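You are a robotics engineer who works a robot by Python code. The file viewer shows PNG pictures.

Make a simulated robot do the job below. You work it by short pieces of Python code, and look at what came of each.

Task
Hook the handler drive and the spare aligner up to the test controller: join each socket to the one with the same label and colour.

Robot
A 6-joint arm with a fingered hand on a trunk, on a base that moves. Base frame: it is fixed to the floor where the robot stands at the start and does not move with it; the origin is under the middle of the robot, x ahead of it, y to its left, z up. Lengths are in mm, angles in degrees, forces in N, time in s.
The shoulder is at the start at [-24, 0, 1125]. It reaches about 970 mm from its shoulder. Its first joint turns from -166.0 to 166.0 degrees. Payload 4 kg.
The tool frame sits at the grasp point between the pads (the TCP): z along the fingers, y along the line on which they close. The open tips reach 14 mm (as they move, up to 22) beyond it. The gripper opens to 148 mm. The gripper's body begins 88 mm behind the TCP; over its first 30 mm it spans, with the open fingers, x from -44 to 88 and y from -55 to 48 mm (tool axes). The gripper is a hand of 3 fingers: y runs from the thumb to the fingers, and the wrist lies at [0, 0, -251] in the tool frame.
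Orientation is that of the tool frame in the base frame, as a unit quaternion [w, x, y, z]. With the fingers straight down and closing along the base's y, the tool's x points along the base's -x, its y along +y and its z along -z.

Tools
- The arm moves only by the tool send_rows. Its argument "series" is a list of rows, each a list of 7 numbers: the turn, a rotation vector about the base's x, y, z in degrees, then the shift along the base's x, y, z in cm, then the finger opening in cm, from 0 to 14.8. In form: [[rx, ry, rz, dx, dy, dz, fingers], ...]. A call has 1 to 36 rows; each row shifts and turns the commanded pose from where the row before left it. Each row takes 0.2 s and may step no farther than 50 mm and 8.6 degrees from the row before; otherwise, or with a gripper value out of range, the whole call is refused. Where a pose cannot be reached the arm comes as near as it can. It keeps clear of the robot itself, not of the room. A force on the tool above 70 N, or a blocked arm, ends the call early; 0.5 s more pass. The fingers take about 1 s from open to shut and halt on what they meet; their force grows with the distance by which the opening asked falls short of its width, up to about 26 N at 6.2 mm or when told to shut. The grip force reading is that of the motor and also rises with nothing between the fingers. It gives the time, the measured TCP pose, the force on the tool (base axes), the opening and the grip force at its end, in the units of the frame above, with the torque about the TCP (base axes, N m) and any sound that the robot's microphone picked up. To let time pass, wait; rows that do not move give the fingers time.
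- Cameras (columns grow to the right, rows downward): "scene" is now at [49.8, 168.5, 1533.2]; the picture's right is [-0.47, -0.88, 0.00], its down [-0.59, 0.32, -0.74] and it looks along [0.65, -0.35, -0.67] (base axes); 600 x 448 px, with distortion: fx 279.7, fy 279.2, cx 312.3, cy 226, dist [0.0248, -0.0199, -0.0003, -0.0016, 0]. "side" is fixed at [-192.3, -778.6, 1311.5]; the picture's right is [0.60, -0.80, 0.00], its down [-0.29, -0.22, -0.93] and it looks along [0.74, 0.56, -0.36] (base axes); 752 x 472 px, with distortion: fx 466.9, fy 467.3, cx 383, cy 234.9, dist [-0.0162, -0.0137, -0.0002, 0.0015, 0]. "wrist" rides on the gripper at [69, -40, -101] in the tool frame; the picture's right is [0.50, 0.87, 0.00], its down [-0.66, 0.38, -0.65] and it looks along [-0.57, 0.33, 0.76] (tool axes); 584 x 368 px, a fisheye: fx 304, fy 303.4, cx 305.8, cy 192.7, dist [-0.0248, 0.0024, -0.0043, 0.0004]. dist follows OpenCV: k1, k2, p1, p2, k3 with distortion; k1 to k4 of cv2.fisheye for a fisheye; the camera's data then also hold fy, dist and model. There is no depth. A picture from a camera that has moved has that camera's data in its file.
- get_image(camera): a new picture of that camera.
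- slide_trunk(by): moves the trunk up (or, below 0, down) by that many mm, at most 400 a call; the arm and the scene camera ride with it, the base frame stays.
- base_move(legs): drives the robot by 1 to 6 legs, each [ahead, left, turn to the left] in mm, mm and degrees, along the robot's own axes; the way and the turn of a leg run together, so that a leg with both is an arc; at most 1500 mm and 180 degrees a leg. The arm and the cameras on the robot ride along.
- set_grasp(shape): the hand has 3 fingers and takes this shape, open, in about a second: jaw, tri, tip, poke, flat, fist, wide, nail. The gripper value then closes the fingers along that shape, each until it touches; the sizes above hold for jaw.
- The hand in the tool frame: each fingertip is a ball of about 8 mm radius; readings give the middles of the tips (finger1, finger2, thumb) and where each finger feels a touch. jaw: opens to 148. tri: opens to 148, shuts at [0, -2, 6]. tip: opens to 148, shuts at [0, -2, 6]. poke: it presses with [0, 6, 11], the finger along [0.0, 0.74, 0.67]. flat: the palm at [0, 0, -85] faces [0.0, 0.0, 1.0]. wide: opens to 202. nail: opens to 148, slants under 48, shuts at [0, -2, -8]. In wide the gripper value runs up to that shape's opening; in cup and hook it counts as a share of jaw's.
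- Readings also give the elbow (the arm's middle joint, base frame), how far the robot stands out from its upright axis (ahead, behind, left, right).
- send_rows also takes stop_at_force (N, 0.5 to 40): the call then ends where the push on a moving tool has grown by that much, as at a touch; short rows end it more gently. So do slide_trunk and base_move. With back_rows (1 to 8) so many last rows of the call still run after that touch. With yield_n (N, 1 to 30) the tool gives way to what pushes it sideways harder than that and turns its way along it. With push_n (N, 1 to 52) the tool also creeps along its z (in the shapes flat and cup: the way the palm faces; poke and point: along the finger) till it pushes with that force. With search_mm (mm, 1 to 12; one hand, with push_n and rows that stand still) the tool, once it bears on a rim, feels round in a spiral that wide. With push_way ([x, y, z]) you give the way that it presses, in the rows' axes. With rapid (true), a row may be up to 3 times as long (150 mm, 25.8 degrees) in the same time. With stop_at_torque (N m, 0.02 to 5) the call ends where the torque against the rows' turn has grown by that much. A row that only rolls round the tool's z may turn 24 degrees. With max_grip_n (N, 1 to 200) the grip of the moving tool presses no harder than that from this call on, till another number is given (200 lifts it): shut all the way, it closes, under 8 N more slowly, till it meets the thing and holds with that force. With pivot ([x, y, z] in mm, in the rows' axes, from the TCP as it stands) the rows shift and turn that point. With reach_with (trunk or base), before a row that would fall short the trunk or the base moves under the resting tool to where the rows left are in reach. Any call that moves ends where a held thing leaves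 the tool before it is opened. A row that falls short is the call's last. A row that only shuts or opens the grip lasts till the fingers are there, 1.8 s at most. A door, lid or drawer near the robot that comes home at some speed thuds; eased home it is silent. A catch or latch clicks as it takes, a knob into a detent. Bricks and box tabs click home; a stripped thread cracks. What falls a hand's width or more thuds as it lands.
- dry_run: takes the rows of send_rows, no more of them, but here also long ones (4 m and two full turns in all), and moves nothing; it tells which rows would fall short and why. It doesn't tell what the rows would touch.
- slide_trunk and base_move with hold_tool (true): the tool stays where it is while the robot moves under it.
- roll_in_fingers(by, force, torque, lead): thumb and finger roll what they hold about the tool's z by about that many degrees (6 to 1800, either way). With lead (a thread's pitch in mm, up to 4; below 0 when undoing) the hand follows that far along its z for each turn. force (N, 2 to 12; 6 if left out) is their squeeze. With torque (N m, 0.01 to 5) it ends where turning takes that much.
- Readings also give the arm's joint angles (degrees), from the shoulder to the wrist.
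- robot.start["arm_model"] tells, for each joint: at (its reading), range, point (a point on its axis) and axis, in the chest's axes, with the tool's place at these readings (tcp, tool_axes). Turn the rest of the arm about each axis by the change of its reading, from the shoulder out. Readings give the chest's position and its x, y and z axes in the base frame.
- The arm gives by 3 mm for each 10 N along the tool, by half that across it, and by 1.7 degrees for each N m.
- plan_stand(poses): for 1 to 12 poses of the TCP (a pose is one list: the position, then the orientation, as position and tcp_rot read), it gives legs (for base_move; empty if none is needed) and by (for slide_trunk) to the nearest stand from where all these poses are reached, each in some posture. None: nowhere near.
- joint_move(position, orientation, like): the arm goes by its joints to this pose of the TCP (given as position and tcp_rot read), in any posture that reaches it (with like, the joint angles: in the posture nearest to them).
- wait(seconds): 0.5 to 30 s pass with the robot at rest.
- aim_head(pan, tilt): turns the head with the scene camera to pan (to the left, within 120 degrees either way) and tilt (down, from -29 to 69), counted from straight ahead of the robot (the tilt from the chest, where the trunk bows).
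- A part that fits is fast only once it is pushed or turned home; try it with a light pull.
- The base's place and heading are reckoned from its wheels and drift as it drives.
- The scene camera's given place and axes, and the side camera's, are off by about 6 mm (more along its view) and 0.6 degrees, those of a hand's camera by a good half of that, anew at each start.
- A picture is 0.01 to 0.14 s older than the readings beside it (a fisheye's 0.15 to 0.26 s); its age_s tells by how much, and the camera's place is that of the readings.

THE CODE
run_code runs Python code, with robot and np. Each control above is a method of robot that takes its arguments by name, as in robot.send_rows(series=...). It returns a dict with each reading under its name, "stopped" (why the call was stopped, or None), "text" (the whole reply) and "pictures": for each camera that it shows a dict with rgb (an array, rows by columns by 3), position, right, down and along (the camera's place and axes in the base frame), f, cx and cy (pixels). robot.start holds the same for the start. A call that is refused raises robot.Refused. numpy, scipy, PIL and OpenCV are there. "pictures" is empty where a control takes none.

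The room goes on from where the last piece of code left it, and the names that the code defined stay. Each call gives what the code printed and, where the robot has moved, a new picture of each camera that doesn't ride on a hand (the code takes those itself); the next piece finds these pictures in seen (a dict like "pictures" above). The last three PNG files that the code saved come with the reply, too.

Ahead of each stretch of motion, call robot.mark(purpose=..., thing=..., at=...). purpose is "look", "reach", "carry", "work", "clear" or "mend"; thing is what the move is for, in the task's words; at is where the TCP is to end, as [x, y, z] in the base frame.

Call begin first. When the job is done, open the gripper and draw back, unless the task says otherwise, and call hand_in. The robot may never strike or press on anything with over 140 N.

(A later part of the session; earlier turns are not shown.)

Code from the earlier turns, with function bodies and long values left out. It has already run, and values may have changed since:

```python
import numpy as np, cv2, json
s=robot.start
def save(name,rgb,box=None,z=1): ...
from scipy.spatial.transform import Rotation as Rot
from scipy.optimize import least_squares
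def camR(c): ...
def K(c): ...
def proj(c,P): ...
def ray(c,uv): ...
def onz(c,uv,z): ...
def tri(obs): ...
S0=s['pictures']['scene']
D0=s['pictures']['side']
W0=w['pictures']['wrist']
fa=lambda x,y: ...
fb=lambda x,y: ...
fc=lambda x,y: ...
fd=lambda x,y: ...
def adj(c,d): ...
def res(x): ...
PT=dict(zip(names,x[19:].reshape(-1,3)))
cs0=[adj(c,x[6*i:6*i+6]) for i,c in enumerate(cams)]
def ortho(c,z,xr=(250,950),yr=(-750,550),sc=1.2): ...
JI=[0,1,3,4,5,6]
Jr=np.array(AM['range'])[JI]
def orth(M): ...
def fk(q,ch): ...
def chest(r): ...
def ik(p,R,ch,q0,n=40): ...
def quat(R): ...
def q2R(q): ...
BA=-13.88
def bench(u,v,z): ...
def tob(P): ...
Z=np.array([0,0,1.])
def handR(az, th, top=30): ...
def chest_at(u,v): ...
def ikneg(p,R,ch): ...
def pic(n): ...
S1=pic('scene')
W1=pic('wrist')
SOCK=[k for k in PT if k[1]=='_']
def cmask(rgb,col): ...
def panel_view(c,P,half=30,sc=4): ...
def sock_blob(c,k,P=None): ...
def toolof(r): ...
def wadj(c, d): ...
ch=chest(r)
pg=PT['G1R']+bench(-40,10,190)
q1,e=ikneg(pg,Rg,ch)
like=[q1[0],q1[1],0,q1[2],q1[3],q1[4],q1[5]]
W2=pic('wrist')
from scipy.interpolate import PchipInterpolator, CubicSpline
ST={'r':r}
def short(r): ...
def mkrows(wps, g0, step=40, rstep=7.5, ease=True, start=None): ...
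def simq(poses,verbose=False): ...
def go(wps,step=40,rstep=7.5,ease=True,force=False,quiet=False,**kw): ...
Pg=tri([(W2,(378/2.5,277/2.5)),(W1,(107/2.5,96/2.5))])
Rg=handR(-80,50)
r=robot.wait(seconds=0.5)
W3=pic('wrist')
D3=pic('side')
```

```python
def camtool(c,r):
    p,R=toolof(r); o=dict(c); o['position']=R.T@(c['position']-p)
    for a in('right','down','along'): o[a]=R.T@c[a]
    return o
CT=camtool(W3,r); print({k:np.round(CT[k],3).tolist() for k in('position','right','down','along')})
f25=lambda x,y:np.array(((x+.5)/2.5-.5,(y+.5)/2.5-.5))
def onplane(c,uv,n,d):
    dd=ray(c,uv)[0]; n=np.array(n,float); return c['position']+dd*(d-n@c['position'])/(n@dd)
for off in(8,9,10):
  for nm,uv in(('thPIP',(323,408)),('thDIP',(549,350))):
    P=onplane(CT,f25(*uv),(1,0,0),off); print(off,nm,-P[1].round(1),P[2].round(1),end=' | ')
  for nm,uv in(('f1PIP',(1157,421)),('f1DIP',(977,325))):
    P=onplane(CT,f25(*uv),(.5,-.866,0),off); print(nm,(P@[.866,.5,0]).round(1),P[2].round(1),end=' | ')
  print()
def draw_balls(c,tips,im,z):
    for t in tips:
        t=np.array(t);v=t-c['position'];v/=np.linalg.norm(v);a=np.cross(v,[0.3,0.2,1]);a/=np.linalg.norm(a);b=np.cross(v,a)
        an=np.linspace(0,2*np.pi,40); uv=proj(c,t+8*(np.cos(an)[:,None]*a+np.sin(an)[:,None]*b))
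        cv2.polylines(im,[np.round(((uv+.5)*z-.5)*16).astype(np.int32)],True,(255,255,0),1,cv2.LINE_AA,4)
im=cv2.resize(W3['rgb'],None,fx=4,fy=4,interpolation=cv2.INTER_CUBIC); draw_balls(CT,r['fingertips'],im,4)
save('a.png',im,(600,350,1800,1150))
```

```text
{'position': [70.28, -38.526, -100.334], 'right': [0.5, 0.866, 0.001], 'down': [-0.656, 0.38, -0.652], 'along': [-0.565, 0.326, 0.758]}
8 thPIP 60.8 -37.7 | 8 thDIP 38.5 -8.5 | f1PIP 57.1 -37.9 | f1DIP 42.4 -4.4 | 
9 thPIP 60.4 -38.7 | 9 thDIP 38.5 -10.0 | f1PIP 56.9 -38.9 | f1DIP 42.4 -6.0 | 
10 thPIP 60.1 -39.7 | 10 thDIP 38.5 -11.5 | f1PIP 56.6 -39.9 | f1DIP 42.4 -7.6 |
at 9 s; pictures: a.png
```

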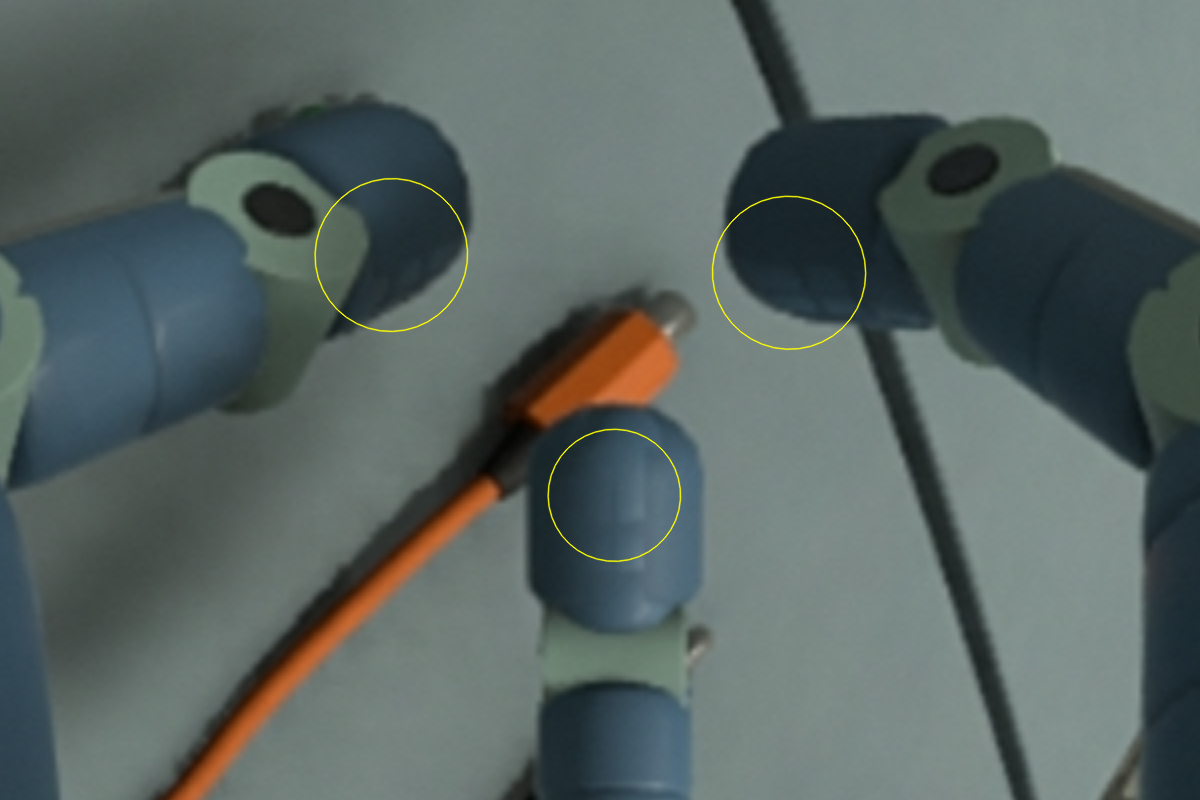

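```python
PLUG=[k for k in PT if k[1]!='_']
DIM={'G':(33,8.6),'O':(34,11.),'B':(32,8.2)}
def plug_blob(c,k,P,d=None,rad=30):
    uv=proj(c,P)[0]; dist=np.linalg.norm(P-c['position']); pr=c['f']/dist
    h=int(rad*pr)+4; x0,y0=int(uv[0])-h,int(uv[1])-h; H,Wd=c['rgb'].shape[:2]
    if x0<0 or y0<0 or x0+2*h>=Wd or y0+2*h>=H: return None
    z=max(2,int(round(4/pr))); im=cv2.resize(c['rgb'][y0:y0+2*h,x0:x0+2*h],None,fx=z,fy=z,interpolation=cv2.INTER_CUBIC)
    m=(cmask(im,k[0])>0.5).astype(np.uint8); kk=int(9*pr*z)|1
    m=cv2.morphologyEx(m,cv2.MORPH_OPEN,cv2.getStructuringElement(cv2.MORPH_ELLIPSE,(kk,kk)))
    n,lab,st,ce=cv2.connectedComponentsWithStats(m)
    if n<2: return None
    i=1+np.argmax(st[1:,4]); return np.array([x0,y0])+(ce[i]+.5)/z-.5, st[i,4]/(pr*z)**2
obs=[]
CAM={'W0':W0,'W1':W1,'W2':W2,'W3':W3,'S0':S0,'S1':S1,'D':D0}
guess={'W0':cs0[2],'S0':cs0[0],'D':cs0[1]}
for nm,c in CAM.items():
    g=guess.get(nm,c)
    if nm in('W0','W1','S0','S1','D'):
        for k in SOCK:
            b=sock_blob(g,k)
            if b and b[3]<0.55 and b[2]>(9.4 if k[2]=='b' else 12.3): obs.append((nm,k,b[0],0.25))
    for k in PLUG:
        b=plug_blob(g,k,PT[k],rad=40)
        if b and b[1]>(400 if k[0]=='O' else 280) and not(nm=='W3') and not (nm=='W2' and k not in('G1R','O1R','B1R')): obs.append((nm,k,b[0],0.6))
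obs+= [('W3','G1R',f25(550,339),0.8),('W3','O1R',f25(746,465),0.8),('W3','G4R',f25(971,847),0.8)]
print([(n,sum(o[0]==n for o in obs)) for n in CAM])
names=SOCK+PLUG
def cams_of(x):
    o={}
    for nm,c in CAM.items():
        cc=wadj(c,x[0:6]) if nm[0]=='W' else wadj(c,x[6:12]) if nm[0]=='S' else wadj(c,x[12:18])
        if nm in('W0','S0','D'): cc=adj(cc,np.array([x[18],x[19],0,0,0,x[20]]))
        o[nm]=cc
    return o
def res(x):
    cs=cams_of(x); P=x[26:].reshape(-1,3); rr=[]
    for nm in CAM:
        oo=[o for o in obs if o[0]==nm]
        rr+=list(((proj(cs[nm],P[[names.index(o[1]) for o in oo]])-np.array([o[2] for o in oo]))/np.array([o[3] for o in oo])[:,None]).ravel())
    for i,(a,b) in enumerate([(2.5,.25),(4,.4),(4,.4)]): rr+=list(x[6*i:6*i+3]/a)+list(x[6*i+3:6*i+6]/b)
    rr+=list(x[18:21]/[4,4,.4])
    for k in PLUG: rr.append((P[names.index(k),2]-x[21]-(2 if k[0]=='O' else 0))/0.4)
    for k in SOCK:
        p=P[names.index(k)]; b=tob(p); rr.append((b[0]-x[22]-x[23]*b[1]/1000)/.2); rr.append((p[2]-(x[24] if PT[k][2]<930 else x[25]))/.2)
    return np.array(rr)
sol=least_squares(res,np.r_[np.zeros(21),861,820,0,903,967,np.array([PT[k] for k in names]).ravel()],loss='soft_l1')
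X=sol.x; print(np.round(X[:18].reshape(3,6),2).tolist(),np.round(X[18:26],2).tolist(),np.sqrt(np.mean(sol.fun**2)))
cov=np.linalg.inv(sol.jac.T@sol.jac); print(np.round(np.sqrt(np.diag(cov))[:26],2).tolist())
PT1=dict(zip(names,X[26:].reshape(-1,3)))
for k,v in PT1.items(): print(k,tob(v),end='; ')
cs=cams_of(X)
for o in obs:
    e=proj(cs[o[0]],PT1[o[1]])[0]-o[2]
    if np.abs(e).max()>1 or o[0] in('W2','W3'): print(o[0],o[1],e)
im=cv2.resize(W3['rgb'],None,fx=4,fy=4,interpolation=cv2.INTER_CUBIC); draw_balls(camtool(cs['W3'],r),r['fingertips'],im,4)
save('a.png',im,(600,350,1800,1150))
```

```text
[('W0', 28), ('W1', 25), ('W2', 2), ('W3', 3), ('S0', 29), ('S1', 37), ('D', 30)]
[[2.05, 2.46, 0.91, -0.43, 0.36, -0.44], [4.06, -0.87, 3.17, 0.19, 0.2, 0.16], [5.47, -1.05, -2.01, 0.15, 0.05, 0.17]] [1.34, -0.07, 0.04, 863.77, 824.85, -4.56, 904.74, 969.62] 0.39172820088447824
[1.23, 1.61, 1.53, 0.11, 0.1, 0.09, 2.51, 1.92, 1.73, 0.13, 0.14, 0.1, 2.76, 2.67, 2.4, 0.11, 0.13, 0.13, 0.67, 0.72, 0.05, 2.32, 1.1, 2.28, 2.48, 2.36]
H_oR [822.9 422.8 969.6]; H_oT [823.2 371.3 969.7]; H_oL [823.4 319.3 969.6]; H_gR [822.9 422.7 904.8]; H_gT [823.1 371.  904.7]; H_gL [823.4 319.1 904.8]; H_bP [823.6 267.2 904.8]; C_oL [824.2 150.8 969.6]; C_oR [824.4  95.9 969.6]; C_oA [824.6  41.  969.6]; C_bP [825.2 -79.1 969.6]; C_gL [824.2 150.6 904.7]; C_gR [824.4  95.7 904.7]; C_gA [824.7  40.8 904.7]; C_bC [825.2 -79.2 904.8]; A_o [ 825.7 -202.   969.6]; A_g [ 825.8 -202.   904.7]; A_bC [ 826.1 -265.8  904.7]; C_oT [824.9 -14.  969.6]; C_gT [824.9 -14.2 904.7]; G1L [770.3 152.1 863.8]; G1R [ 771.5 -446.8  864. ]; G2L [730.6 621.9 863.8]; G2R [733.   24.8 863.8]; O1L [703.6 116.8 865.7]; O1R [ 706.6 -481.3  865.7]; B1L [660.6 146.5 863.7]; B1R [ 641.8 -452.4  863.7]; G3L [612.9 546.9 863.7];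 G3R [615.3 -48.9 863.7]; O2L [584.2 357.8 865.8]; O2R [ 585.3 -240.4  865.8]; B2L [543.3 531.1 863.8]; B2R [545.1 -66.6 863.8]; O3L [510.4 304.2 865.8]; O3R [ 511.1 -294.8  865.8]; O4L [473.2 401.6 865.8]; O4R [ 483.6 -196.3  865.9]; G4L [429.5 100.1 863.7]; G4R [ 425.  -499.5  863.8]; W2 G1R [ 0.7 -0.4]
W2 O1R [0. 0.]
W3 G1R [-3.4  0.3]
W3 O1R [0.3 0.1]
W3 G4R [ 0.2 -0. ]
at 9 s; pictures: a.png
```

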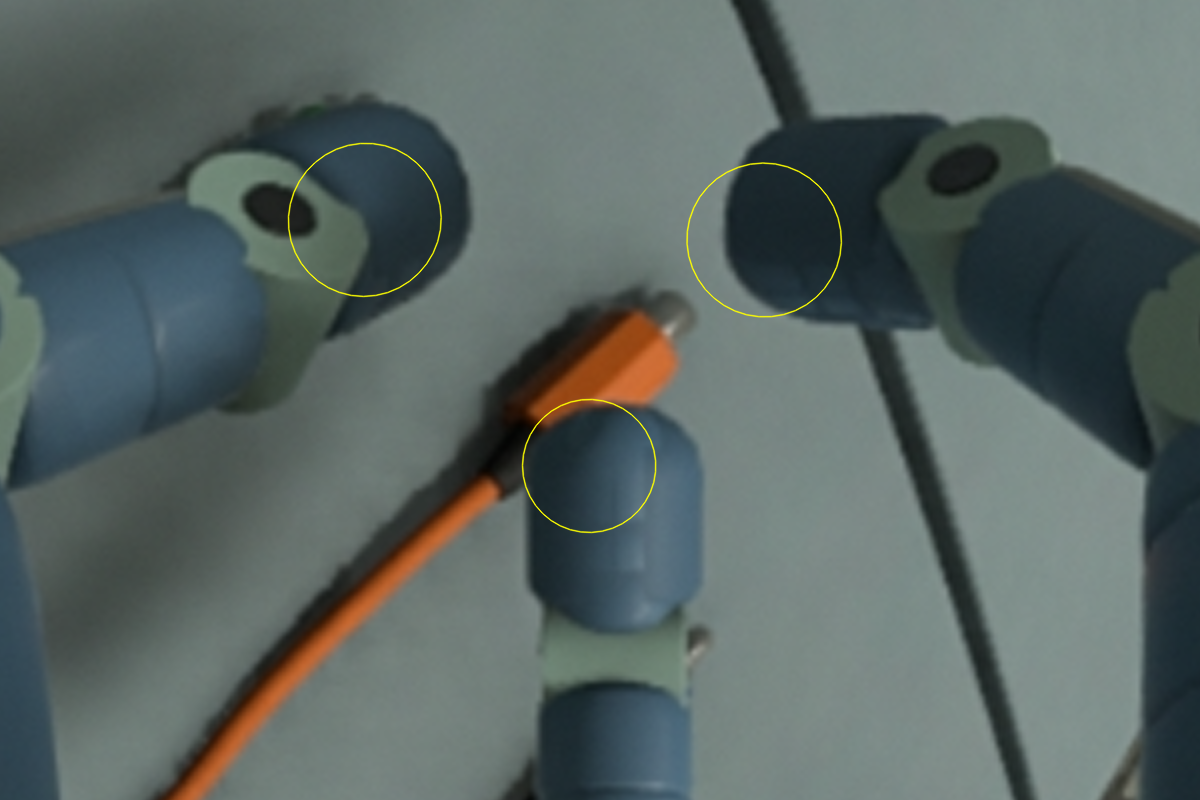

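```python
avg=np.mean([c['rgb'].astype(float) for c in(W0,W1,W2)],0).sum(-1)/3
def darkc(img,p,h,th):
    x,y=int(p[0]),int(p[1]); a=img[y-h:y+h+1,x-h:x+h+1]; b=cv2.resize(a,None,fx=4,fy=4,interpolation=cv2.INTER_CUBIC); m=(b<th).astype(np.uint8)
    n,lab,st,ce=cv2.connectedComponentsWithStats(m); i=lab[4*h,4*h] or lab[4*h-8,4*h-8]
    cn=max(cv2.findContours((lab==i).astype(np.uint8),cv2.RETR_EXTERNAL,cv2.CHAIN_APPROX_NONE)[0],key=len); M=cv2.moments(cv2.convexHull(cn))
    return np.array([x-h,y-h])+(np.array([M['m10'],M['m01']])/M['m00']+.5)/4-.5
pairs=[(darkc(avg,f25(220,403),22,55),darkc(avg,f25(1302,409),18,55)),(darkc(avg,f25(272,236),11,65),darkc(avg,f25(1244,237),11,55))]
print(pairs)
mid=[]
for y in(280,288,310,322,350,362):
    row=W2['rgb'][y-1:y+2,275:333].astype(float).mean(0); g=np.linalg.norm(np.diff(row,axis=0),axis=1)
    a=np.argmax(g[:20]);b=38+np.argmax(g[38:]); f=lambda i:(g[i-1:i+2]*np.arange(i-1,i+2)).sum()/g[i-1:i+2].sum()
    mid.append((275.5+(f(a)+f(b))/2,y)); print(y,f(a),f(b),mid[-1])
r2={'position':[599.3,-598.9,1051.2],'tcp_rot':[0.373,0.768,-0.48,0.199]}; r1={'position':[554.8,-72.1,1262.0],'tcp_rot':[0.0,0.125,0.992,0.0]}
for c,rr in((W0,s),(W1,r1),(W2,r2),(W3,r)): print(np.round(camtool(c,rr)['position'],2).tolist())
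print(r['position'],r['tcp_rot'],W3['position'].tolist(),pic('wrist')['position'].tolist())
P,Rm,_,_=fk(np.array(r['joint angles'])[JI],chest(r)); print(P)
```

```text
[(array([ 89.7, 163.5]), array([520.5, 163.7])), (array([108.5,  93.6]), array([497.3,  94.6]))]
280 10.98265352382087 44.05036426695151 (np.float64(303.0165088953862), 280)
288 10.233761814807115 54.09448871806188 (np.float64(307.6641252664345), 288)
310 11.723641934887624 43.85882551254207 (np.float64(303.29123372371487), 310)
322 10.86125529856433 44.87212016121457 (np.float64(303.36668772988946), 322)
350 7.887585392263033 46.92926462916362 (np.float64(302.9084250107133), 350)
362 5.932308462033439 49.07342927373901 (np.float64(303.0028688678862), 362)
[69.6, -39.7, -100.26]
[67.85, -39.78, -101.9]
[69.52, -38.74, -99.38]
[70.28, -38.53, -100.33]
[628.0, -609.0, 934.3] [0.374, 0.769, -0.48, 0.198] [700.0, -563.7, 1030.5] [700.0, -563.7, 1030.5]
[ 628.9 -609.1  934.7]
at 9 s; pictures: none, as the robot has not moved
```

```python
CN=dict(W3); CN['position']=np.array([69.28,-40,-100.7]); CN['right']=np.array([.5,.866,0]); CN['along']=np.array([-.5675,.3277,.7554]); CN['down']=np.cross(CN['along'],CN['right'])
def fuse(c,r):
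    p,R=toolof(r); R2=camR(c).T@camR(CN); R=orth(R+2*R2); p2=c['position']-R@CN['position']; return (p+p2)/2,R
def place(ct,pose,rgb=None):
    p,R=pose; o=dict(ct); o['position']=p+R@ct['position']
    for a in('right','down','along'): o[a]=R@ct[a]
    if rgb is not None: o['rgb']=rgb
    return o
POSE={'W0':fuse(W0,s),'W1':fuse(W1,r1),'W2':fuse(W2,r2),'W3':fuse(W3,r)}
obs=[o for o in obs if not(o[0]=='W3' and o[1]=='G1R')]+[('W3','G1R',f25(544,337),1.2),('W2','B1R',f25(556,532),.7)]
midp=np.array([m for m in mid if m[0]<305]); lat=np.array([.5,.866,0]); pairs[0]=(f25(220,403),pairs[0][1])
def cams_of(x):
    o={}; ct=wadj(CN,x[0:6])
    for nm,c in CAM.items():
        cc=place(ct,POSE[nm],c['rgb']) if nm[0]=='W' else wadj(c,x[6:12]) if nm[0]=='S' else wadj(c,x[12:18])
        if nm in('W0','S0','D'): cc=adj(cc,np.array([x[18],x[19],0,0,0,x[20]]))
        o[nm]=cc
    return o
res0=res
def symres(x):
    ct=wadj(CN,x[0:6]); rr=[]
    for m,D in zip(midp,(142,135,132,120,116)): rr.append((ct['position']+ray(ct,m)[0]*D)@lat/.3)
    for a,b in pairs:
        A=onplane(ct,a,(1,0,0),9.5); B=onplane(ct,b,(.5,-.866,0),9.5); Bm=B-2*(B@lat)*lat; rr+=list((A-Bm)/.6)
    return np.array(rr)
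sol=least_squares(lambda x:np.r_[res0(x),symres(x)],X,loss='soft_l1')
X=sol.x; print(np.round(X[:18].reshape(3,6),2).tolist(),np.round(X[18:26],2).tolist(),np.sqrt(np.mean(sol.fun**2)),symres(X))
cov=np.linalg.inv(sol.jac.T@sol.jac); print(np.round(np.sqrt(np.diag(cov))[:26],2).tolist())
PT1=dict(zip(names,X[26:].reshape(-1,3)))
for k,v in PT1.items(): print(k,tob(v),end='; ')
cs=cams_of(X); CT=wadj(CN,X[:6])
for o in obs:
    e=proj(cs[o[0]],PT1[o[1]])[0]-o[2]
    if np.abs(e).max()>1 or o[0] in('W2','W3'): print(o[0],o[1],e)
# plug model: centre, direction, roll; dims: body length, corner radius, pin length, pin radius
DIM={'G':[32,8.6,14,4.5],'O':[32,11.,14,6],'B':[32,8.2,14,3.5]}
def frame(d,up=Z):
    d=d/np.linalg.norm(d); a=np.cross(up,d); a/=np.linalg.norm(a); return d,a,np.cross(d,a)
def hexv(C,d,roll,dim,up=Z):
    d,a,b=frame(d,up); an=np.radians(roll+60*np.arange(6)); ring=dim[1]*(np.cos(an)[:,None]*a+np.sin(an)[:,None]*b)
    return np.vstack([C+ring-d*dim[0]/2,C+ring+d*dim[0]/2])
def pl_(im,uv,z,col,closed=True,o=(0,0)):
    cv2.polylines(im,[np.round(((np.array(uv)-o+.5)*z-.5)*16).astype(np.int32)],closed,col,1,cv2.LINE_AA,4)
def draw_plug(c,im,z,C,d,roll,dim,up=Z,o=(0,0),col=(255,255,0)):
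    uv=proj(c,hexv(C,d,roll,dim,up)); pl_(im,cv2.convexHull(uv.astype(np.float32))[:,0],z,col,o=o)
    d,a,b=frame(d,up); an=np.linspace(0,2*np.pi,24); ring=dim[3]*(np.cos(an)[:,None]*a+np.sin(an)[:,None]*b)
    uv=proj(c,np.vstack([C+ring+d*dim[0]/2,C+ring+d*(dim[0]/2+dim[2])])); pl_(im,cv2.convexHull(uv.astype(np.float32))[:,0],z,(255,0,255),o=o)
def dirv(az,el=0):
    a=np.radians(az+BA);e=np.radians(el); return np.array([np.cos(a)*np.cos(e),np.sin(a)*np.cos(e),np.sin(e)])
def crop(c,P,h,z):
    uv=proj(c,P)[0]; x0,y0=int(round(uv[0]))-h,int(round(uv[1]))-h
    a=cv2.copyMakeBorder(c['rgb'],300,300,300,300,cv2.BORDER_CONSTANT)[y0+300:y0+300+2*h,x0+300:x0+300+2*h]
    return cv2.resize(a,None,fx=z,fy=z,interpolation=cv2.INTER_CUBIC),(x0,y0)
def edgepts(c,col,C,d,roll,dim,up=Z,win=4,thr=0.5):
    # sub-pixel points of the colour edge along the normals of the model's outline
    from scipy.ndimage import map_coordinates
    m=cmask(c['rgb'],col); hull=cv2.convexHull(proj(c,hexv(C,d,roll,dim,up)).astype(np.float32))[:,0].astype(float); cen=hull.mean(0); out=[]
    img=c['rgb'].astype(float)
    for a,b in zip(hull,np.roll(hull,-1,0)):
        L=np.linalg.norm(b-a)
        if L<2: continue
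        n=np.array([b[1]-a[1],a[0]-b[0]])/L; n*=np.sign(n@(a-cen))
        for t in np.arange(1,L-.5,1.2):
            p=a+(b-a)*t/L; ss=np.arange(-win,win+.01,.25); xy=p+ss[:,None]*n
            v=map_coordinates(m,[xy[:,1],xy[:,0]],order=1)
            i=np.where((v[:-1]>=thr)&(v[1:]<thr))[0]
            if len(i)==0: continue
            i=i[-1]; q=xy[i]
            ss=np.arange(-3,3.01,.25); xy=q+ss[:,None]*n
            col_=np.stack([map_coordinates(img[...,j],[xy[:,1],xy[:,0]],order=1) for j in range(3)],1)
            ch_={'G':col_[:,1]-(col_[:,0]+col_[:,2])/2,'O':col_[:,0]-col_[:,2],'B':col_[:,2]-(col_[:,0]+col_[:,1])/2}[col]
            lv=(ch_[:4].mean()+ch_[-4:].mean())/2; j=np.where((ch_[:-1]>=lv)&(ch_[1:]<lv))[0]
            if len(j)==0: continue
            j=j[np.argmin(np.abs(j-12))]; q=xy[j]+n*.25*(ch_[j]-lv)/(ch_[j]-ch_[j+1])
            out.append(np.r_[q,col_[-4:].mean(0)])
    return np.array(out).reshape(-1,5)
def hulldist(c,V,pts):
    uv=proj(c,V); idx=cv2.convexHull(uv.astype(np.float32),returnPoints=False)[:,0]; h=uv[idx]; e=np.roll(h,-1,0)-h
    n=np.c_[e[:,1],-e[:,0]]/np.linalg.norm(e,axis=1)[:,None]; n*=np.sign(((h-h.mean(0))*n).sum(1))[:,None]
    return (pts@n.T-(h*n).sum(1)).max(1)
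tiles=[]
for k,views in(('G1R',['W2','D']),('O1R',['W2','D']),('B1R',['W2','D'])):
    p=np.r_[PT1[k][:2],-90,DIM[k[0]][:2]]; c=cs['W2']; zz=PT1[k][2]
    for it in range(3):
        E=edgepts(c,k[0],np.r_[p[:2],zz],dirv(p[2]),0,p[3:5])
        p=least_squares(lambda p:hulldist(c,hexv(np.r_[p[:2],zz],dirv(p[2]),0,p[3:5]),E[:,:2]),p,loss='cauchy',f_scale=.4).x
    print(k,tob(np.r_[p[:2],zz]),p[2:]); row=[]
    for nm,h,z in(('W2',35,7),('D',35,7)):
        im,o=crop(cs[nm],PT1[k],h,z); draw_plug(cs[nm],im,z,np.r_[p[:2],zz],dirv(p[2]),0,[*p[3:5],*DIM[k[0]][2:]],o=o); row.append(im)
    tiles.append(np.vstack(row))
save('a.png',np.hstack(tiles))
```

```text
[[0.06, 0.87, 4.54, -0.47, 0.4, -0.34], [4.04, -2.06, 6.51, 0.01, 0.19, 0.22], [5.61, 1.55, 0.22, 0.1, 0.13, 0.29]] [0.8, 0.0, 0.03, 859.52, 826.42, -1.86, 900.17, 965.18] 0.37147047024234536 [-0.1  0.5  0.6  0.1  0.3  0.   0.2  0.2  0.  -0.5 -2.4]
[0.27, 1.15, 1.28, 0.1, 0.09, 0.08, 2.15, 1.85, 1.31, 0.11, 0.12, 0.09, 2.44, 2.52, 2.17, 0.11, 0.13, 0.12, 0.59, 0.68, 0.05, 1.85, 0.95, 2.12, 1.98, 1.87]
H_oR [825.6 422.8 965.2]; H_oT [825.7 371.1 965.2]; H_oL [825.8 319.  965.2]; H_gR [825.6 422.8 900.2]; H_gT [825.7 370.9 900.2]; H_gL [825.8 318.9 900.2]; H_bP [825.9 266.8 900.2]; C_oL [826.1 150.1 965.2]; C_oR [826.3  95.1 965.1]; C_oA [826.3  40.2 965.1]; C_bP [826.6 -80.  965.2]; C_gL [826.1 150.  900.2]; C_gR [826.2  95.1 900.1]; C_gA [826.3  40.1 900.2]; C_bC [826.6 -79.9 900.2]; A_o [ 826.8 -202.8  965.2]; A_g [ 826.8 -202.7  900.1]; A_bC [ 826.9 -266.6  900.2]; C_oT [826.5 -14.9 965.2]; C_gT [826.5 -15.  900.2]; G1L [772.  151.6 859.5]; G1R [ 772.1 -447.2  859.6]; G2L [733.4 622.6 859.5]; G2R [734.4  24.3 859.5]; O1L [705.2 116.4 861.5]; O1R [ 706.8 -481.7  861.4]; B1L [662.2 146.1 859.5]; B1R [ 642.5 -452.4  859.4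]; G3L [615.4 547.5 859.5]; G3R [616.5 -49.4 859.5]; O2L [586.2 357.9 861.5]; O2R [ 586.2 -240.8  861.5]; B2L [545.6 531.9 859.5]; B2R [546.3 -67.  859.5]; O3L [512.3 304.2 861.5]; O3R [ 511.8 -295.1  861.6]; O4L [475.2 402.  861.5]; O4R [ 484.5 -196.7  861.6]; G4L [430.9  99.9 859.5]; G4R [ 425.4 -499.4  859.6]; W2 G1R [ 0.3 -0.3]
W2 O1R [-0.   0.2]
W3 O1R [ 0.3 -0.1]
W3 G4R [ 0.2 -0.2]
W3 G1R [-1.8  0.6]
W2 B1R [ 0.3 -0.1]
G1R [ 771.9 -447.2  859.6] [-90.3  28.5  -6.9]
O1R [ 706.6 -482.2  861.4] [-90.2  27.3   8.6]
B1R [ 642.5 -451.9  859.4] [-91.9  27.7   6.8]
at 9 s; pictures: a.png
```

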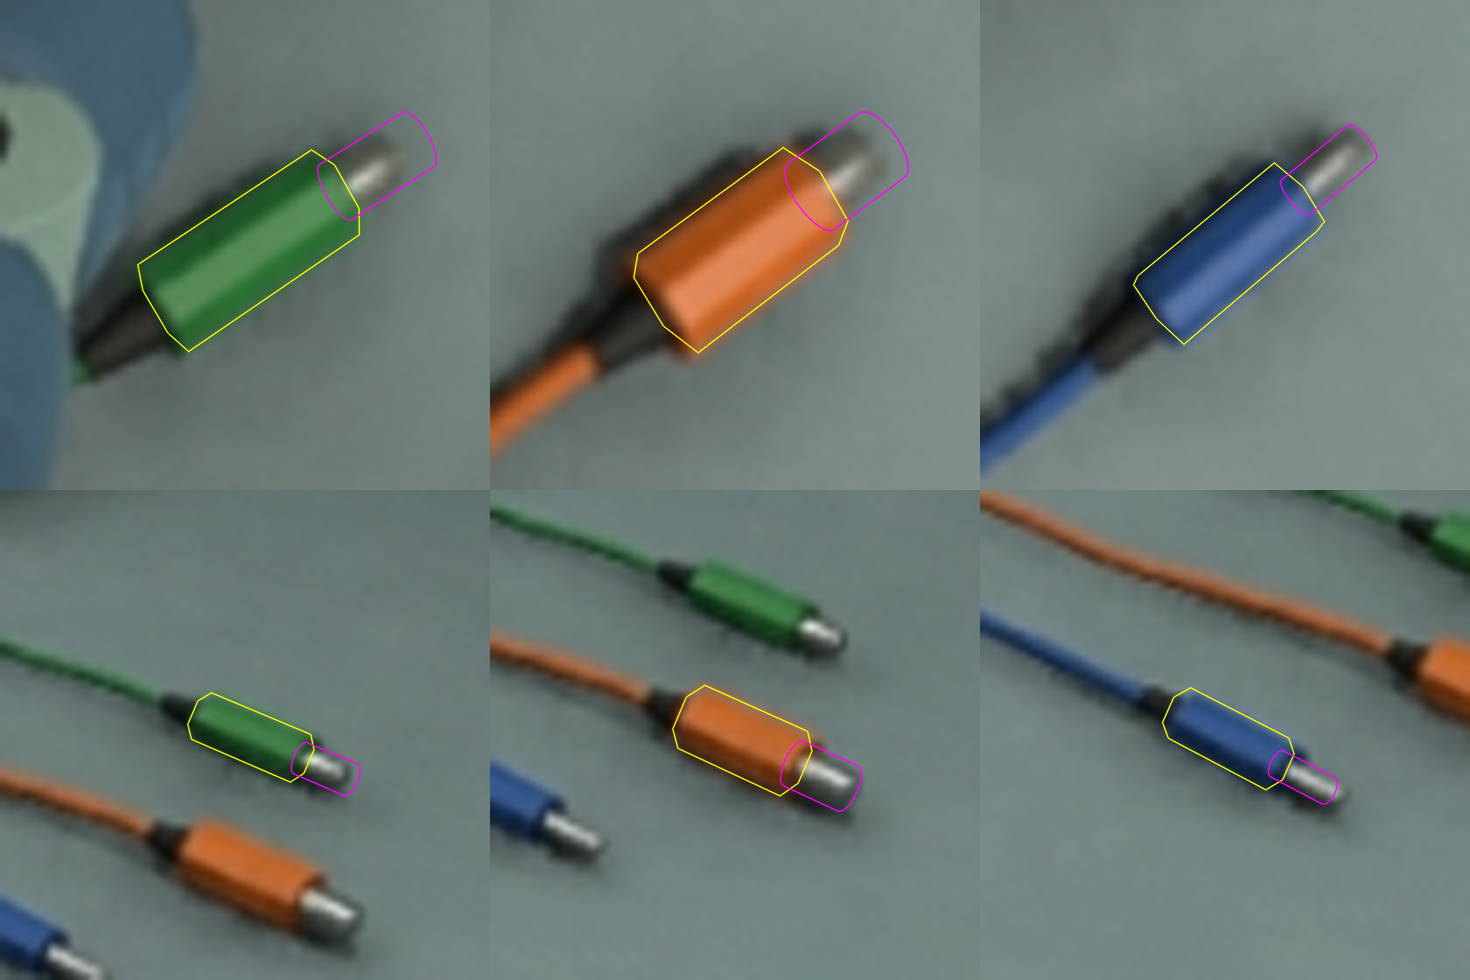

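```python
DIM={'G':[28,7.,11,4],'O':[28,8.8,12,5],'B':[28,6.9,13,3]}
TZ=853.4
def wrist(r=None):
    r=r or ST['r']; c=pic('wrist'); pose=fuse(c,r); ST['pose']=pose; o=place(CT,pose,c['rgb']); o['pose']=pose; o['tips']=np.array(r['fingertips']); return o
PIN=np.array([-7.5,-4.3,5.2])
Cg=bench(771.9,-447.2,859.6); dg=dirv(-90.3); Rg=handR(-80,52)
pin=Cg-7*dg; pin[2]=TZ+8
tipsm=np.array(r['fingertips'])[1:].mean(0); latv=np.array([.5,-.866,0]); off=(tipsm@latv)*latv
pg=pin-Rg@(PIN+off)
r=go([(pg+Z*20,Rg,36)],step=25)
W4=wrist(); D4=wadj(pic('side'),X[12:18])
im=cv2.resize(W4['rgb'],None,fx=4,fy=4,interpolation=cv2.INTER_CUBIC); draw_balls(CT,r['fingertips'],im,4); draw_plug(W4,im,4,Cg,dg,0,DIM['G'])
save('a.png',im,(600,350,1800,1150)); save('b.png',D4['rgb'],(480,200,620,350),7)
```

```text
TCP(bench) [ 772.8 -440.7  892.3] {'time': 10.0, 'stopped': None, 'contact_force': [-0.5, -0.4, -0.5], 'torque': [0.01, 0.01, 0.01], 'finger_gap': 37.1, 'grasp_force': 0.0, 'fingertips': [[21.6, 12.2, 6.1], [-22.0, 13.1, 5.7], [-0.4, -25.9, 4.8]], 'joint angles': [28.2, 57.1, 0.0, 69.5, 103.7, -36.4, -6.2]} ["joints allow a turn about the tool's z of: [180.0, -160.0]"]
at 10 s; pictures: scene, side, a.png, b.png
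```

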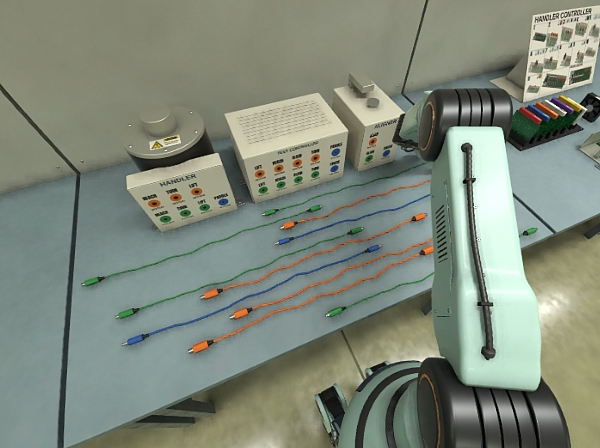

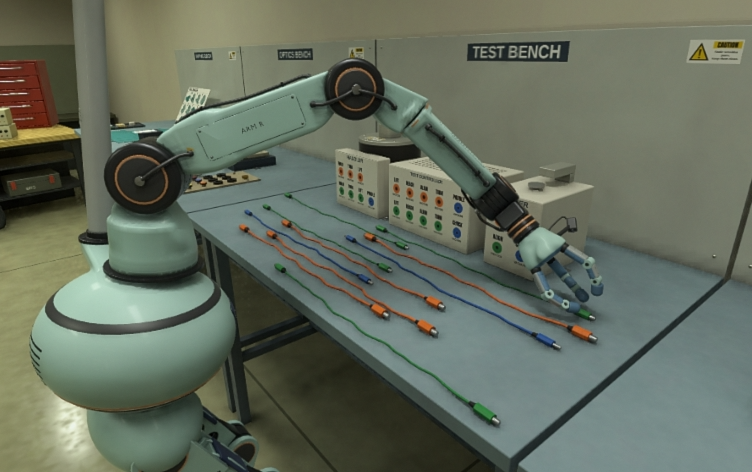

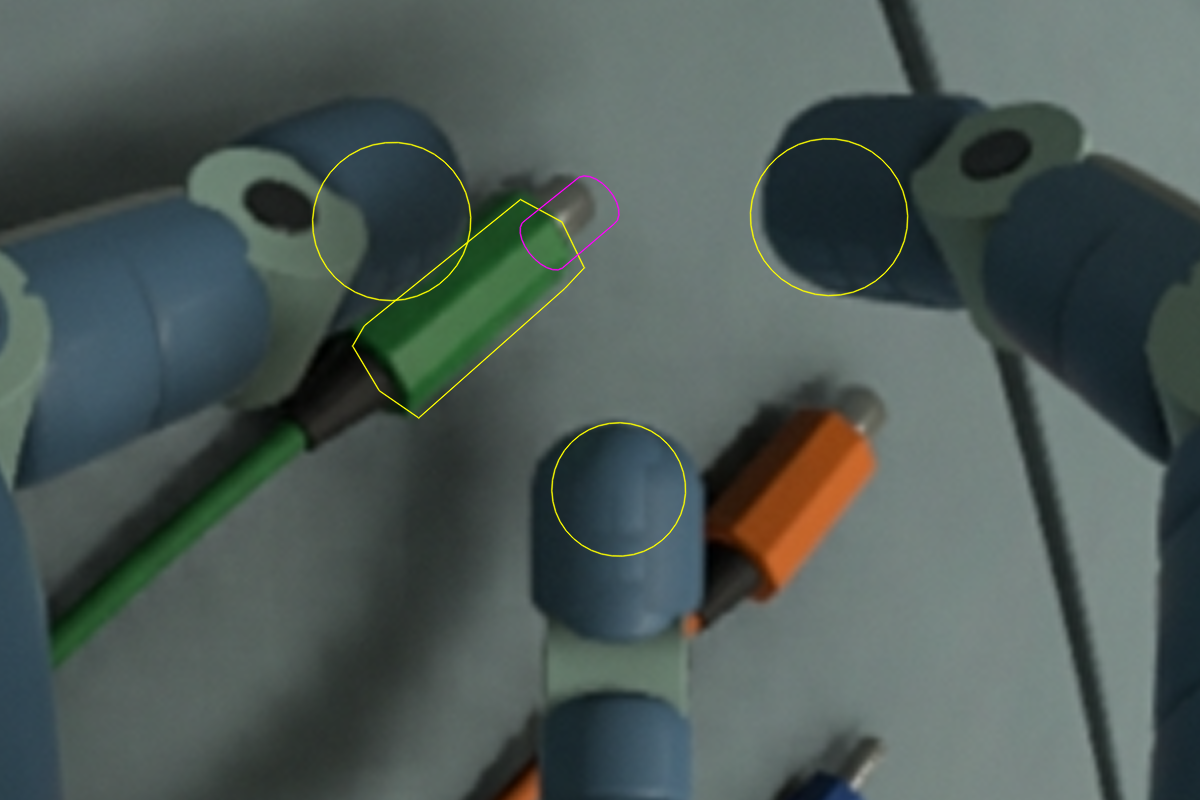

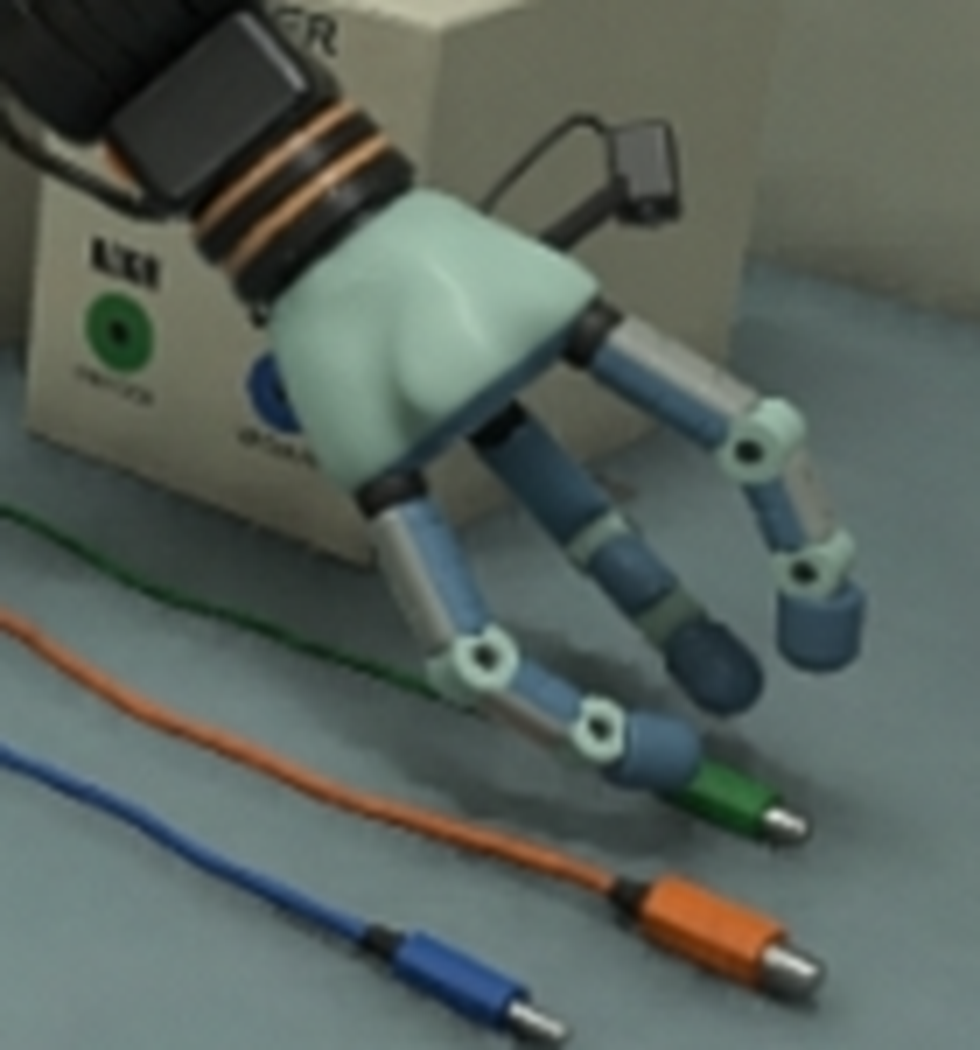

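```python
def notfinger(E):
    # drop edge points whose outer side is a finger (blue or mint)
    o=E[:,2:5]; S=o.sum(1)+30
    return ~(((o[:,2]-o[:,0])/S>0.085)|((o[:,1]-o[:,2])/S>0.045)&(o[:,1]>o[:,0]+8))
def fit_lying(views,col,C,az,freez=False,roll=0):
    p=np.r_[C,az]; dim=DIM[col]
    for win in(9,4,3):
        Es=[edgepts(c,col,p[:3],dirv(p[3]),roll,dim,win=win) for c in views]; Es=[E[notfinger(E)] for E in Es]
        f=lambda p:np.concatenate([hulldist(c,hexv(p[:3],dirv(p[3]),roll,dim),E[:,:2]) for c,E in zip(views,Es)]+[[0 if freez else (p[2]-C[2])*50]])
        so=least_squares(f,p,loss='soft_l1' if win>5 else 'cauchy',f_scale=.5); p=so.x
    return p,np.median(np.abs(so.fun)),[len(E) for E in Es]
for k in('G1R','O1R'):
    p,e,n=fit_lying([cs['W2'],W4],k[0],PT1[k],-90,True); print(k,tob(p[:3]),p[3],e,n)
p,e,n=fit_lying([W4],'G',Cg,-90); print(tob(p[:3]),p[3],e,n)
Cg=p[:3]; dg=dirv(p[3])
pin=Cg-7*dg; pin[2]=TZ+8
pg=pin-Rg@PIN; print(tob(pg),tob(ST['pose'][0]))
def rel(dp,g,n=1,rot=(0,0,0)): return [[*[float(a)/n for a in rot],*[float(a)/10/n for a in dp],g/10]]*n
def send(rows,**kw):
    r=robot.send_rows(series=[[float(x) for x in a] for a in rows],**kw); ST['r']=r; ST['g']=rows[-1][6]*10; short(r); return r
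d=pg-ST['pose'][0]
r=send(rel(np.r_[d[:2],-8],36,2)+rel((0,0,-18),36,10),stop_at_force=2)
W5=wrist(); D5=wadj(pic('side'),X[12:18])
im=cv2.resize(W5['rgb'],None,fx=4,fy=4,interpolation=cv2.INTER_CUBIC); draw_balls(CT,r['fingertips'],im,4); draw_plug(W5,im,4,Cg,dg,0,DIM['G'])
save('a.png',im,(600,350,1800,1150)); save('b.png',D5['rgb'],(480,200,620,350),7)
print(np.array(r['fingertips'])@ST['pose'][1].T+ST['pose'][0])
```

```text
G1R [ 772.  -448.1  857.4] -88.9829370230334 0.1964561882453224 [66, 107]
O1R [ 705.4 -485.3  856.4] -89.06980077219029 0.23179592271272043 [65, 83]
[ 773.1 -446.5  859.6] -88.7812887142026 0.30140777397906504 [104]
[ 773.2 -440.7  871.4] [ 772.5 -441.   892.5]
TCP(bench) [ 773.5 -440.7  873.2] {'time': 12.6, 'stopped': "stopped in row 10: the force on the tool changed by as much as was asked; the commanded pose now lies on the row's line, as far along as the tool got", 'contact_force': [0.7, -0.1, 1.8], 'torque': [0.05, -0.05, 0.02], 'finger_gap': 35.8, 'grasp_force': 0.0, 'fingertips': [[21.6, 12.2, 6.1], [-22.0, 13.1, 5.7], [0.1, -26.4, 5.9]], 'joint angles': [28.0, 59.2, 0.0, 68.7, 102.0, -36.1, -4.0]} ['touch: [-, -, [-5.6, -27.5, 14.8]]', "joints allow a turn about the tool's z of: [170.0, -170.0]", "stopped in row 10: the force on the tool changed by as much as was asked; the commanded pose now lies on the row's line, as far along as the tool got"]
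[[ 643.2 -634.1  889.2]
 [ 622.2 -609.4  860. ]
 [ 667.4 -612.1  859.4]]
at 13 s; pictures: scene, side, a.png, b.png
```

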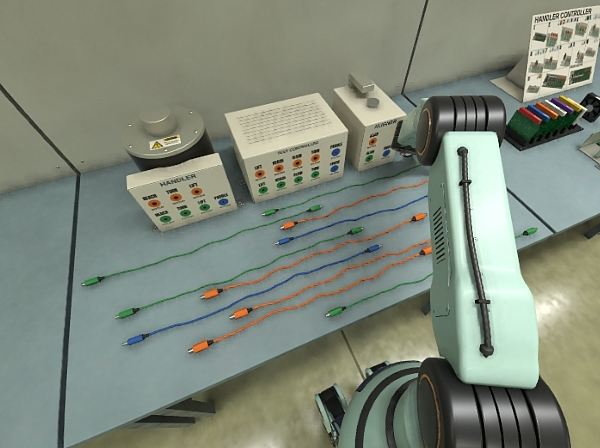

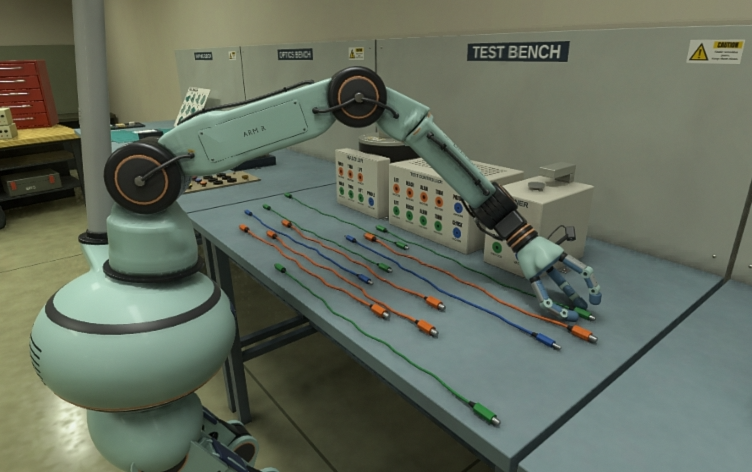

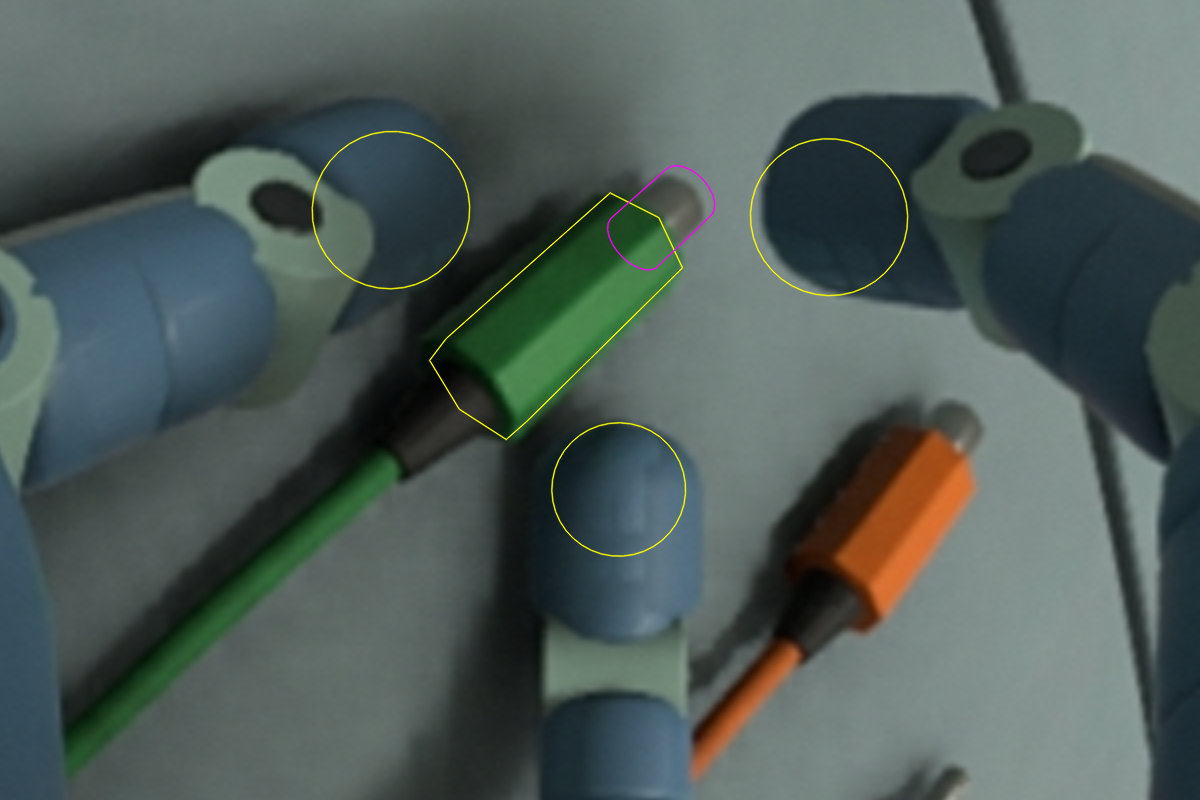

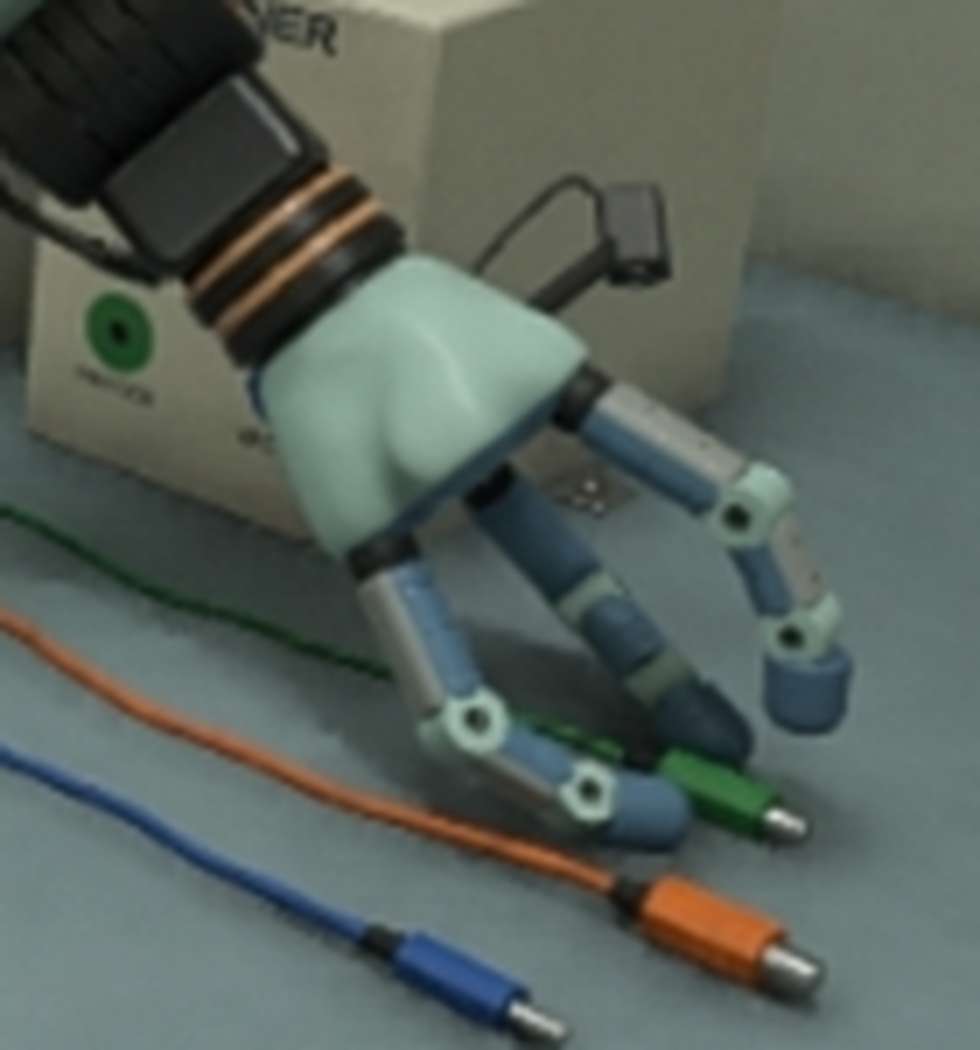

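```python
TZ=850
p,e,n=fit_lying([W5],'G',np.r_[Cg[:2],TZ+6.1],-90); print(tob(p[:3]),p[3],e,n)
p2,e,n=fit_lying([cs['W2'],W4,W5],'G',np.r_[Cg[:2],TZ+6.1],-90,True); print(tob(p2[:3]),p2[3],e,n)
PIN=np.array([-8.9*.866,-8.9*.5,9.7])
pw=ST['pose'][0]+ST['pose'][1]@PIN; dd,aa,bb=frame(dirv(p[3])); print('pinch in plug frame',(pw-p[:3])@np.c_[dd,aa,bb])
print(tob(ST['pose'][0]))
```

```text
[ 772.5 -450.3  856.1] -93.19320584826448 0.7944497527977035 [101]
[ 772.4 -447.4  859.1] -87.03382559024242 0.7139226365315068 [67, 105, 91]
pinch in plug frame [-6.6  0.3  4.3]
[ 772.7 -441.5  873.4]
at 13 s; pictures: none, as the robot has not moved
```

```python
POSE['W4']=W4['pose'];POSE['W5']=W5['pose'];CAM['W4']=W4;CAM['W5']=W5
EO=[]
for k in('G1R','O1R','B1R'):
    for nm in('W2','W4','W5'):
        if k=='B1R' and nm!='W2': continue
        c=cs['W2'] if nm=='W2' else CAM[nm]
        p,e,n=fit_lying([c],k[0],PT1[k],-90); E=edgepts(c,k[0],p[:3],dirv(p[3]),0,DIM[k[0]],win=4); E=E[notfinger(E)]; EO.append((nm,k,E[::2,:2]))
def res2(y):
    x=y[:len(X)]; ex=y[len(X):]; cs=cams_of(x); P=x[26:].reshape(-1,3); rr=[]
    for nm in CAM:
        oo=[o for o in obs if o[0]==nm]
        if oo: rr+=list(((proj(cs[nm],P[[names.index(o[1]) for o in oo]])-np.array([o[2] for o in oo]))/np.array([o[3] for o in oo])[:,None]).ravel())
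    for i,(a,b) in enumerate([(2.5,.25),(4,.4),(4,.4)]): rr+=list(x[6*i:6*i+3]/a)+list(x[6*i+3:6*i+6]/b)
    rr+=list(x[18:21]/[4,4,.4]); dm={c:ex[2*i:2*i+2] for i,c in enumerate('GOB')}
    for k in PLUG: rr.append((P[names.index(k),2]-x[21]-dm[k[0]][1]*.866)/0.4)
    rr.append((x[21]-850)/.5)
    for k in SOCK:
        p=P[names.index(k)]; b=tob(p); rr.append((b[0]-x[22]-x[23]*b[1]/1000)/.2); rr.append((p[2]-(x[24] if PT[k][2]<930 else x[25]))/.2)
    dp=ex[9:18].reshape(3,3); rr+=list(dp.ravel()/.5)
    for nm,k,E in EO:
        c=dict(cs[nm]); c['position']=c['position']+dp[('W2','W4','W5').index(nm)]
        rr+=list(hulldist(c,hexv(P[names.index(k)],dirv(ex[6+'GOB'.index(k[0])]),0,dm[k[0]]),E)/.8)
    return np.r_[rr,symres(x)]
y0=np.r_[X,28,7,28,8.8,28,7,-90,-90,-92,np.zeros(9)]; y0[21]=850
sol=least_squares(res2,y0,loss='soft_l1',max_nfev=25)
Y=sol.x; X=Y[:len(X)]; print(np.round(X[:18].reshape(3,6),2).tolist(),np.round(X[18:26],2).tolist(),np.sqrt(np.mean(sol.fun**2)),np.round(Y[len(X):],2).tolist())
PT1=dict(zip(names,X[26:].reshape(-1,3)))
for k,v in PT1.items(): print(k,tob(v),end='; ')
cs=cams_of(X); CT=wadj(CN,X[:6]); ex=Y[len(X):]
for i,c in enumerate('GOB'): DIM[c][:2]=ex[2*i:2*i+2]
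c=dict(cs['W5']); c['position']=c['position']+ex[15:18]
im=cv2.resize(W5['rgb'],None,fx=4,fy=4,interpolation=cv2.INTER_CUBIC); draw_plug(c,im,4,PT1['G1R'],dirv(ex[6]),0,DIM['G']);draw_plug(c,im,4,PT1['O1R'],dirv(ex[7]),0,DIM['O'])
def ballc(tips):
    t=np.array(tips,float); rad=t.copy(); rad[:,2]=0; rad/=np.linalg.norm(rad,axis=1)[:,None]; return t-2.2*rad+[0,0,3.75]
draw_balls(CT,ballc(r['fingertips']),im,4)
save('a.png',im,(600,350,1800,1150))
dd,aa,bb=frame(dirv(ex[6])); print('pinch in plug frame',(pw+ex[15:18]-PT1['G1R'])@np.c_[dd,aa,bb])
```

```text
[[0.18, -0.25, 5.95, -0.46, 0.34, -0.3], [2.87, -0.97, 7.03, -0.01, 0.28, 0.27], [5.83, 3.93, -2.07, 0.08, 0.17, 0.33]] [0.21, 0.51, 0.02, 850.27, 827.36, -0.92, 896.99, 962.2] 0.9332059833083921 [27.24, 7.54, 29.26, 8.75, 27.86, 6.83, -90.28, -89.11, -91.88, 0.05, -0.22, 0.0, 0.17, 0.96, 1.47, -1.33, 0.01, -0.89]
H_oR [827.  423.4 962.2]; H_oT [827.  371.6 962.2]; H_oL [827.1 319.4 962.2]; H_gR [827.  423.4 897. ]; H_gT [827.  371.4 897. ]; H_gL [827.1 319.3 897. ]; H_bP [827.1 267.1 897. ]; C_oL [827.2 150.  962.2]; C_oR [827.3  94.9 962.2]; C_oA [827.3  39.8 962.2]; C_bP [827.4 -80.7 962.2]; C_gL [827.2 149.9 897. ]; C_gR [827.3  94.8 896.9]; C_gA [827.3  39.7 897. ]; C_bC [827.5 -80.7 897. ]; A_o [ 827.5 -203.9  962.2]; A_g [ 827.5 -203.9  897. ]; A_bC [ 827.6 -268.   897. ]; C_oT [827.4 -15.4 962.2]; C_gT [827.4 -15.5 897. ]; G1L [772.5 151.5 856.7]; G1R [ 772.3 -449.   857.3]; G2L [734.3 623.4 856.8]; G2R [734.7  23.9 856.8]; O1L [706.1 116.4 857.8]; O1R [ 706.5 -484.3  857.7]; B1L [662.9 146.2 856.2]; B1R [ 642.  -453.9  856.1]; G3L [616.  548.4 856.7]; G3R [616.5 -49.8 856.7]; O2L [587.  358.9 857.8]; O2R [ 586.3 -241.8  857.9]; B2L [546.5 533.3 856.2]; B2R [546.4 -67.4 856.2]; O3L [512.8 305.1 857.8]; O3R [ 511.6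 -296.1  857.9]; O4L [475.7 403.3 857.8]; O4R [ 484.2 -197.4  858. ]; G4L [430.6 100.1 856.8]; G4R [ 424.2 -501.1  856.9]; pinch in plug frame [-5.1 -0.5  2.2]
at 13 s; pictures: a.png
```

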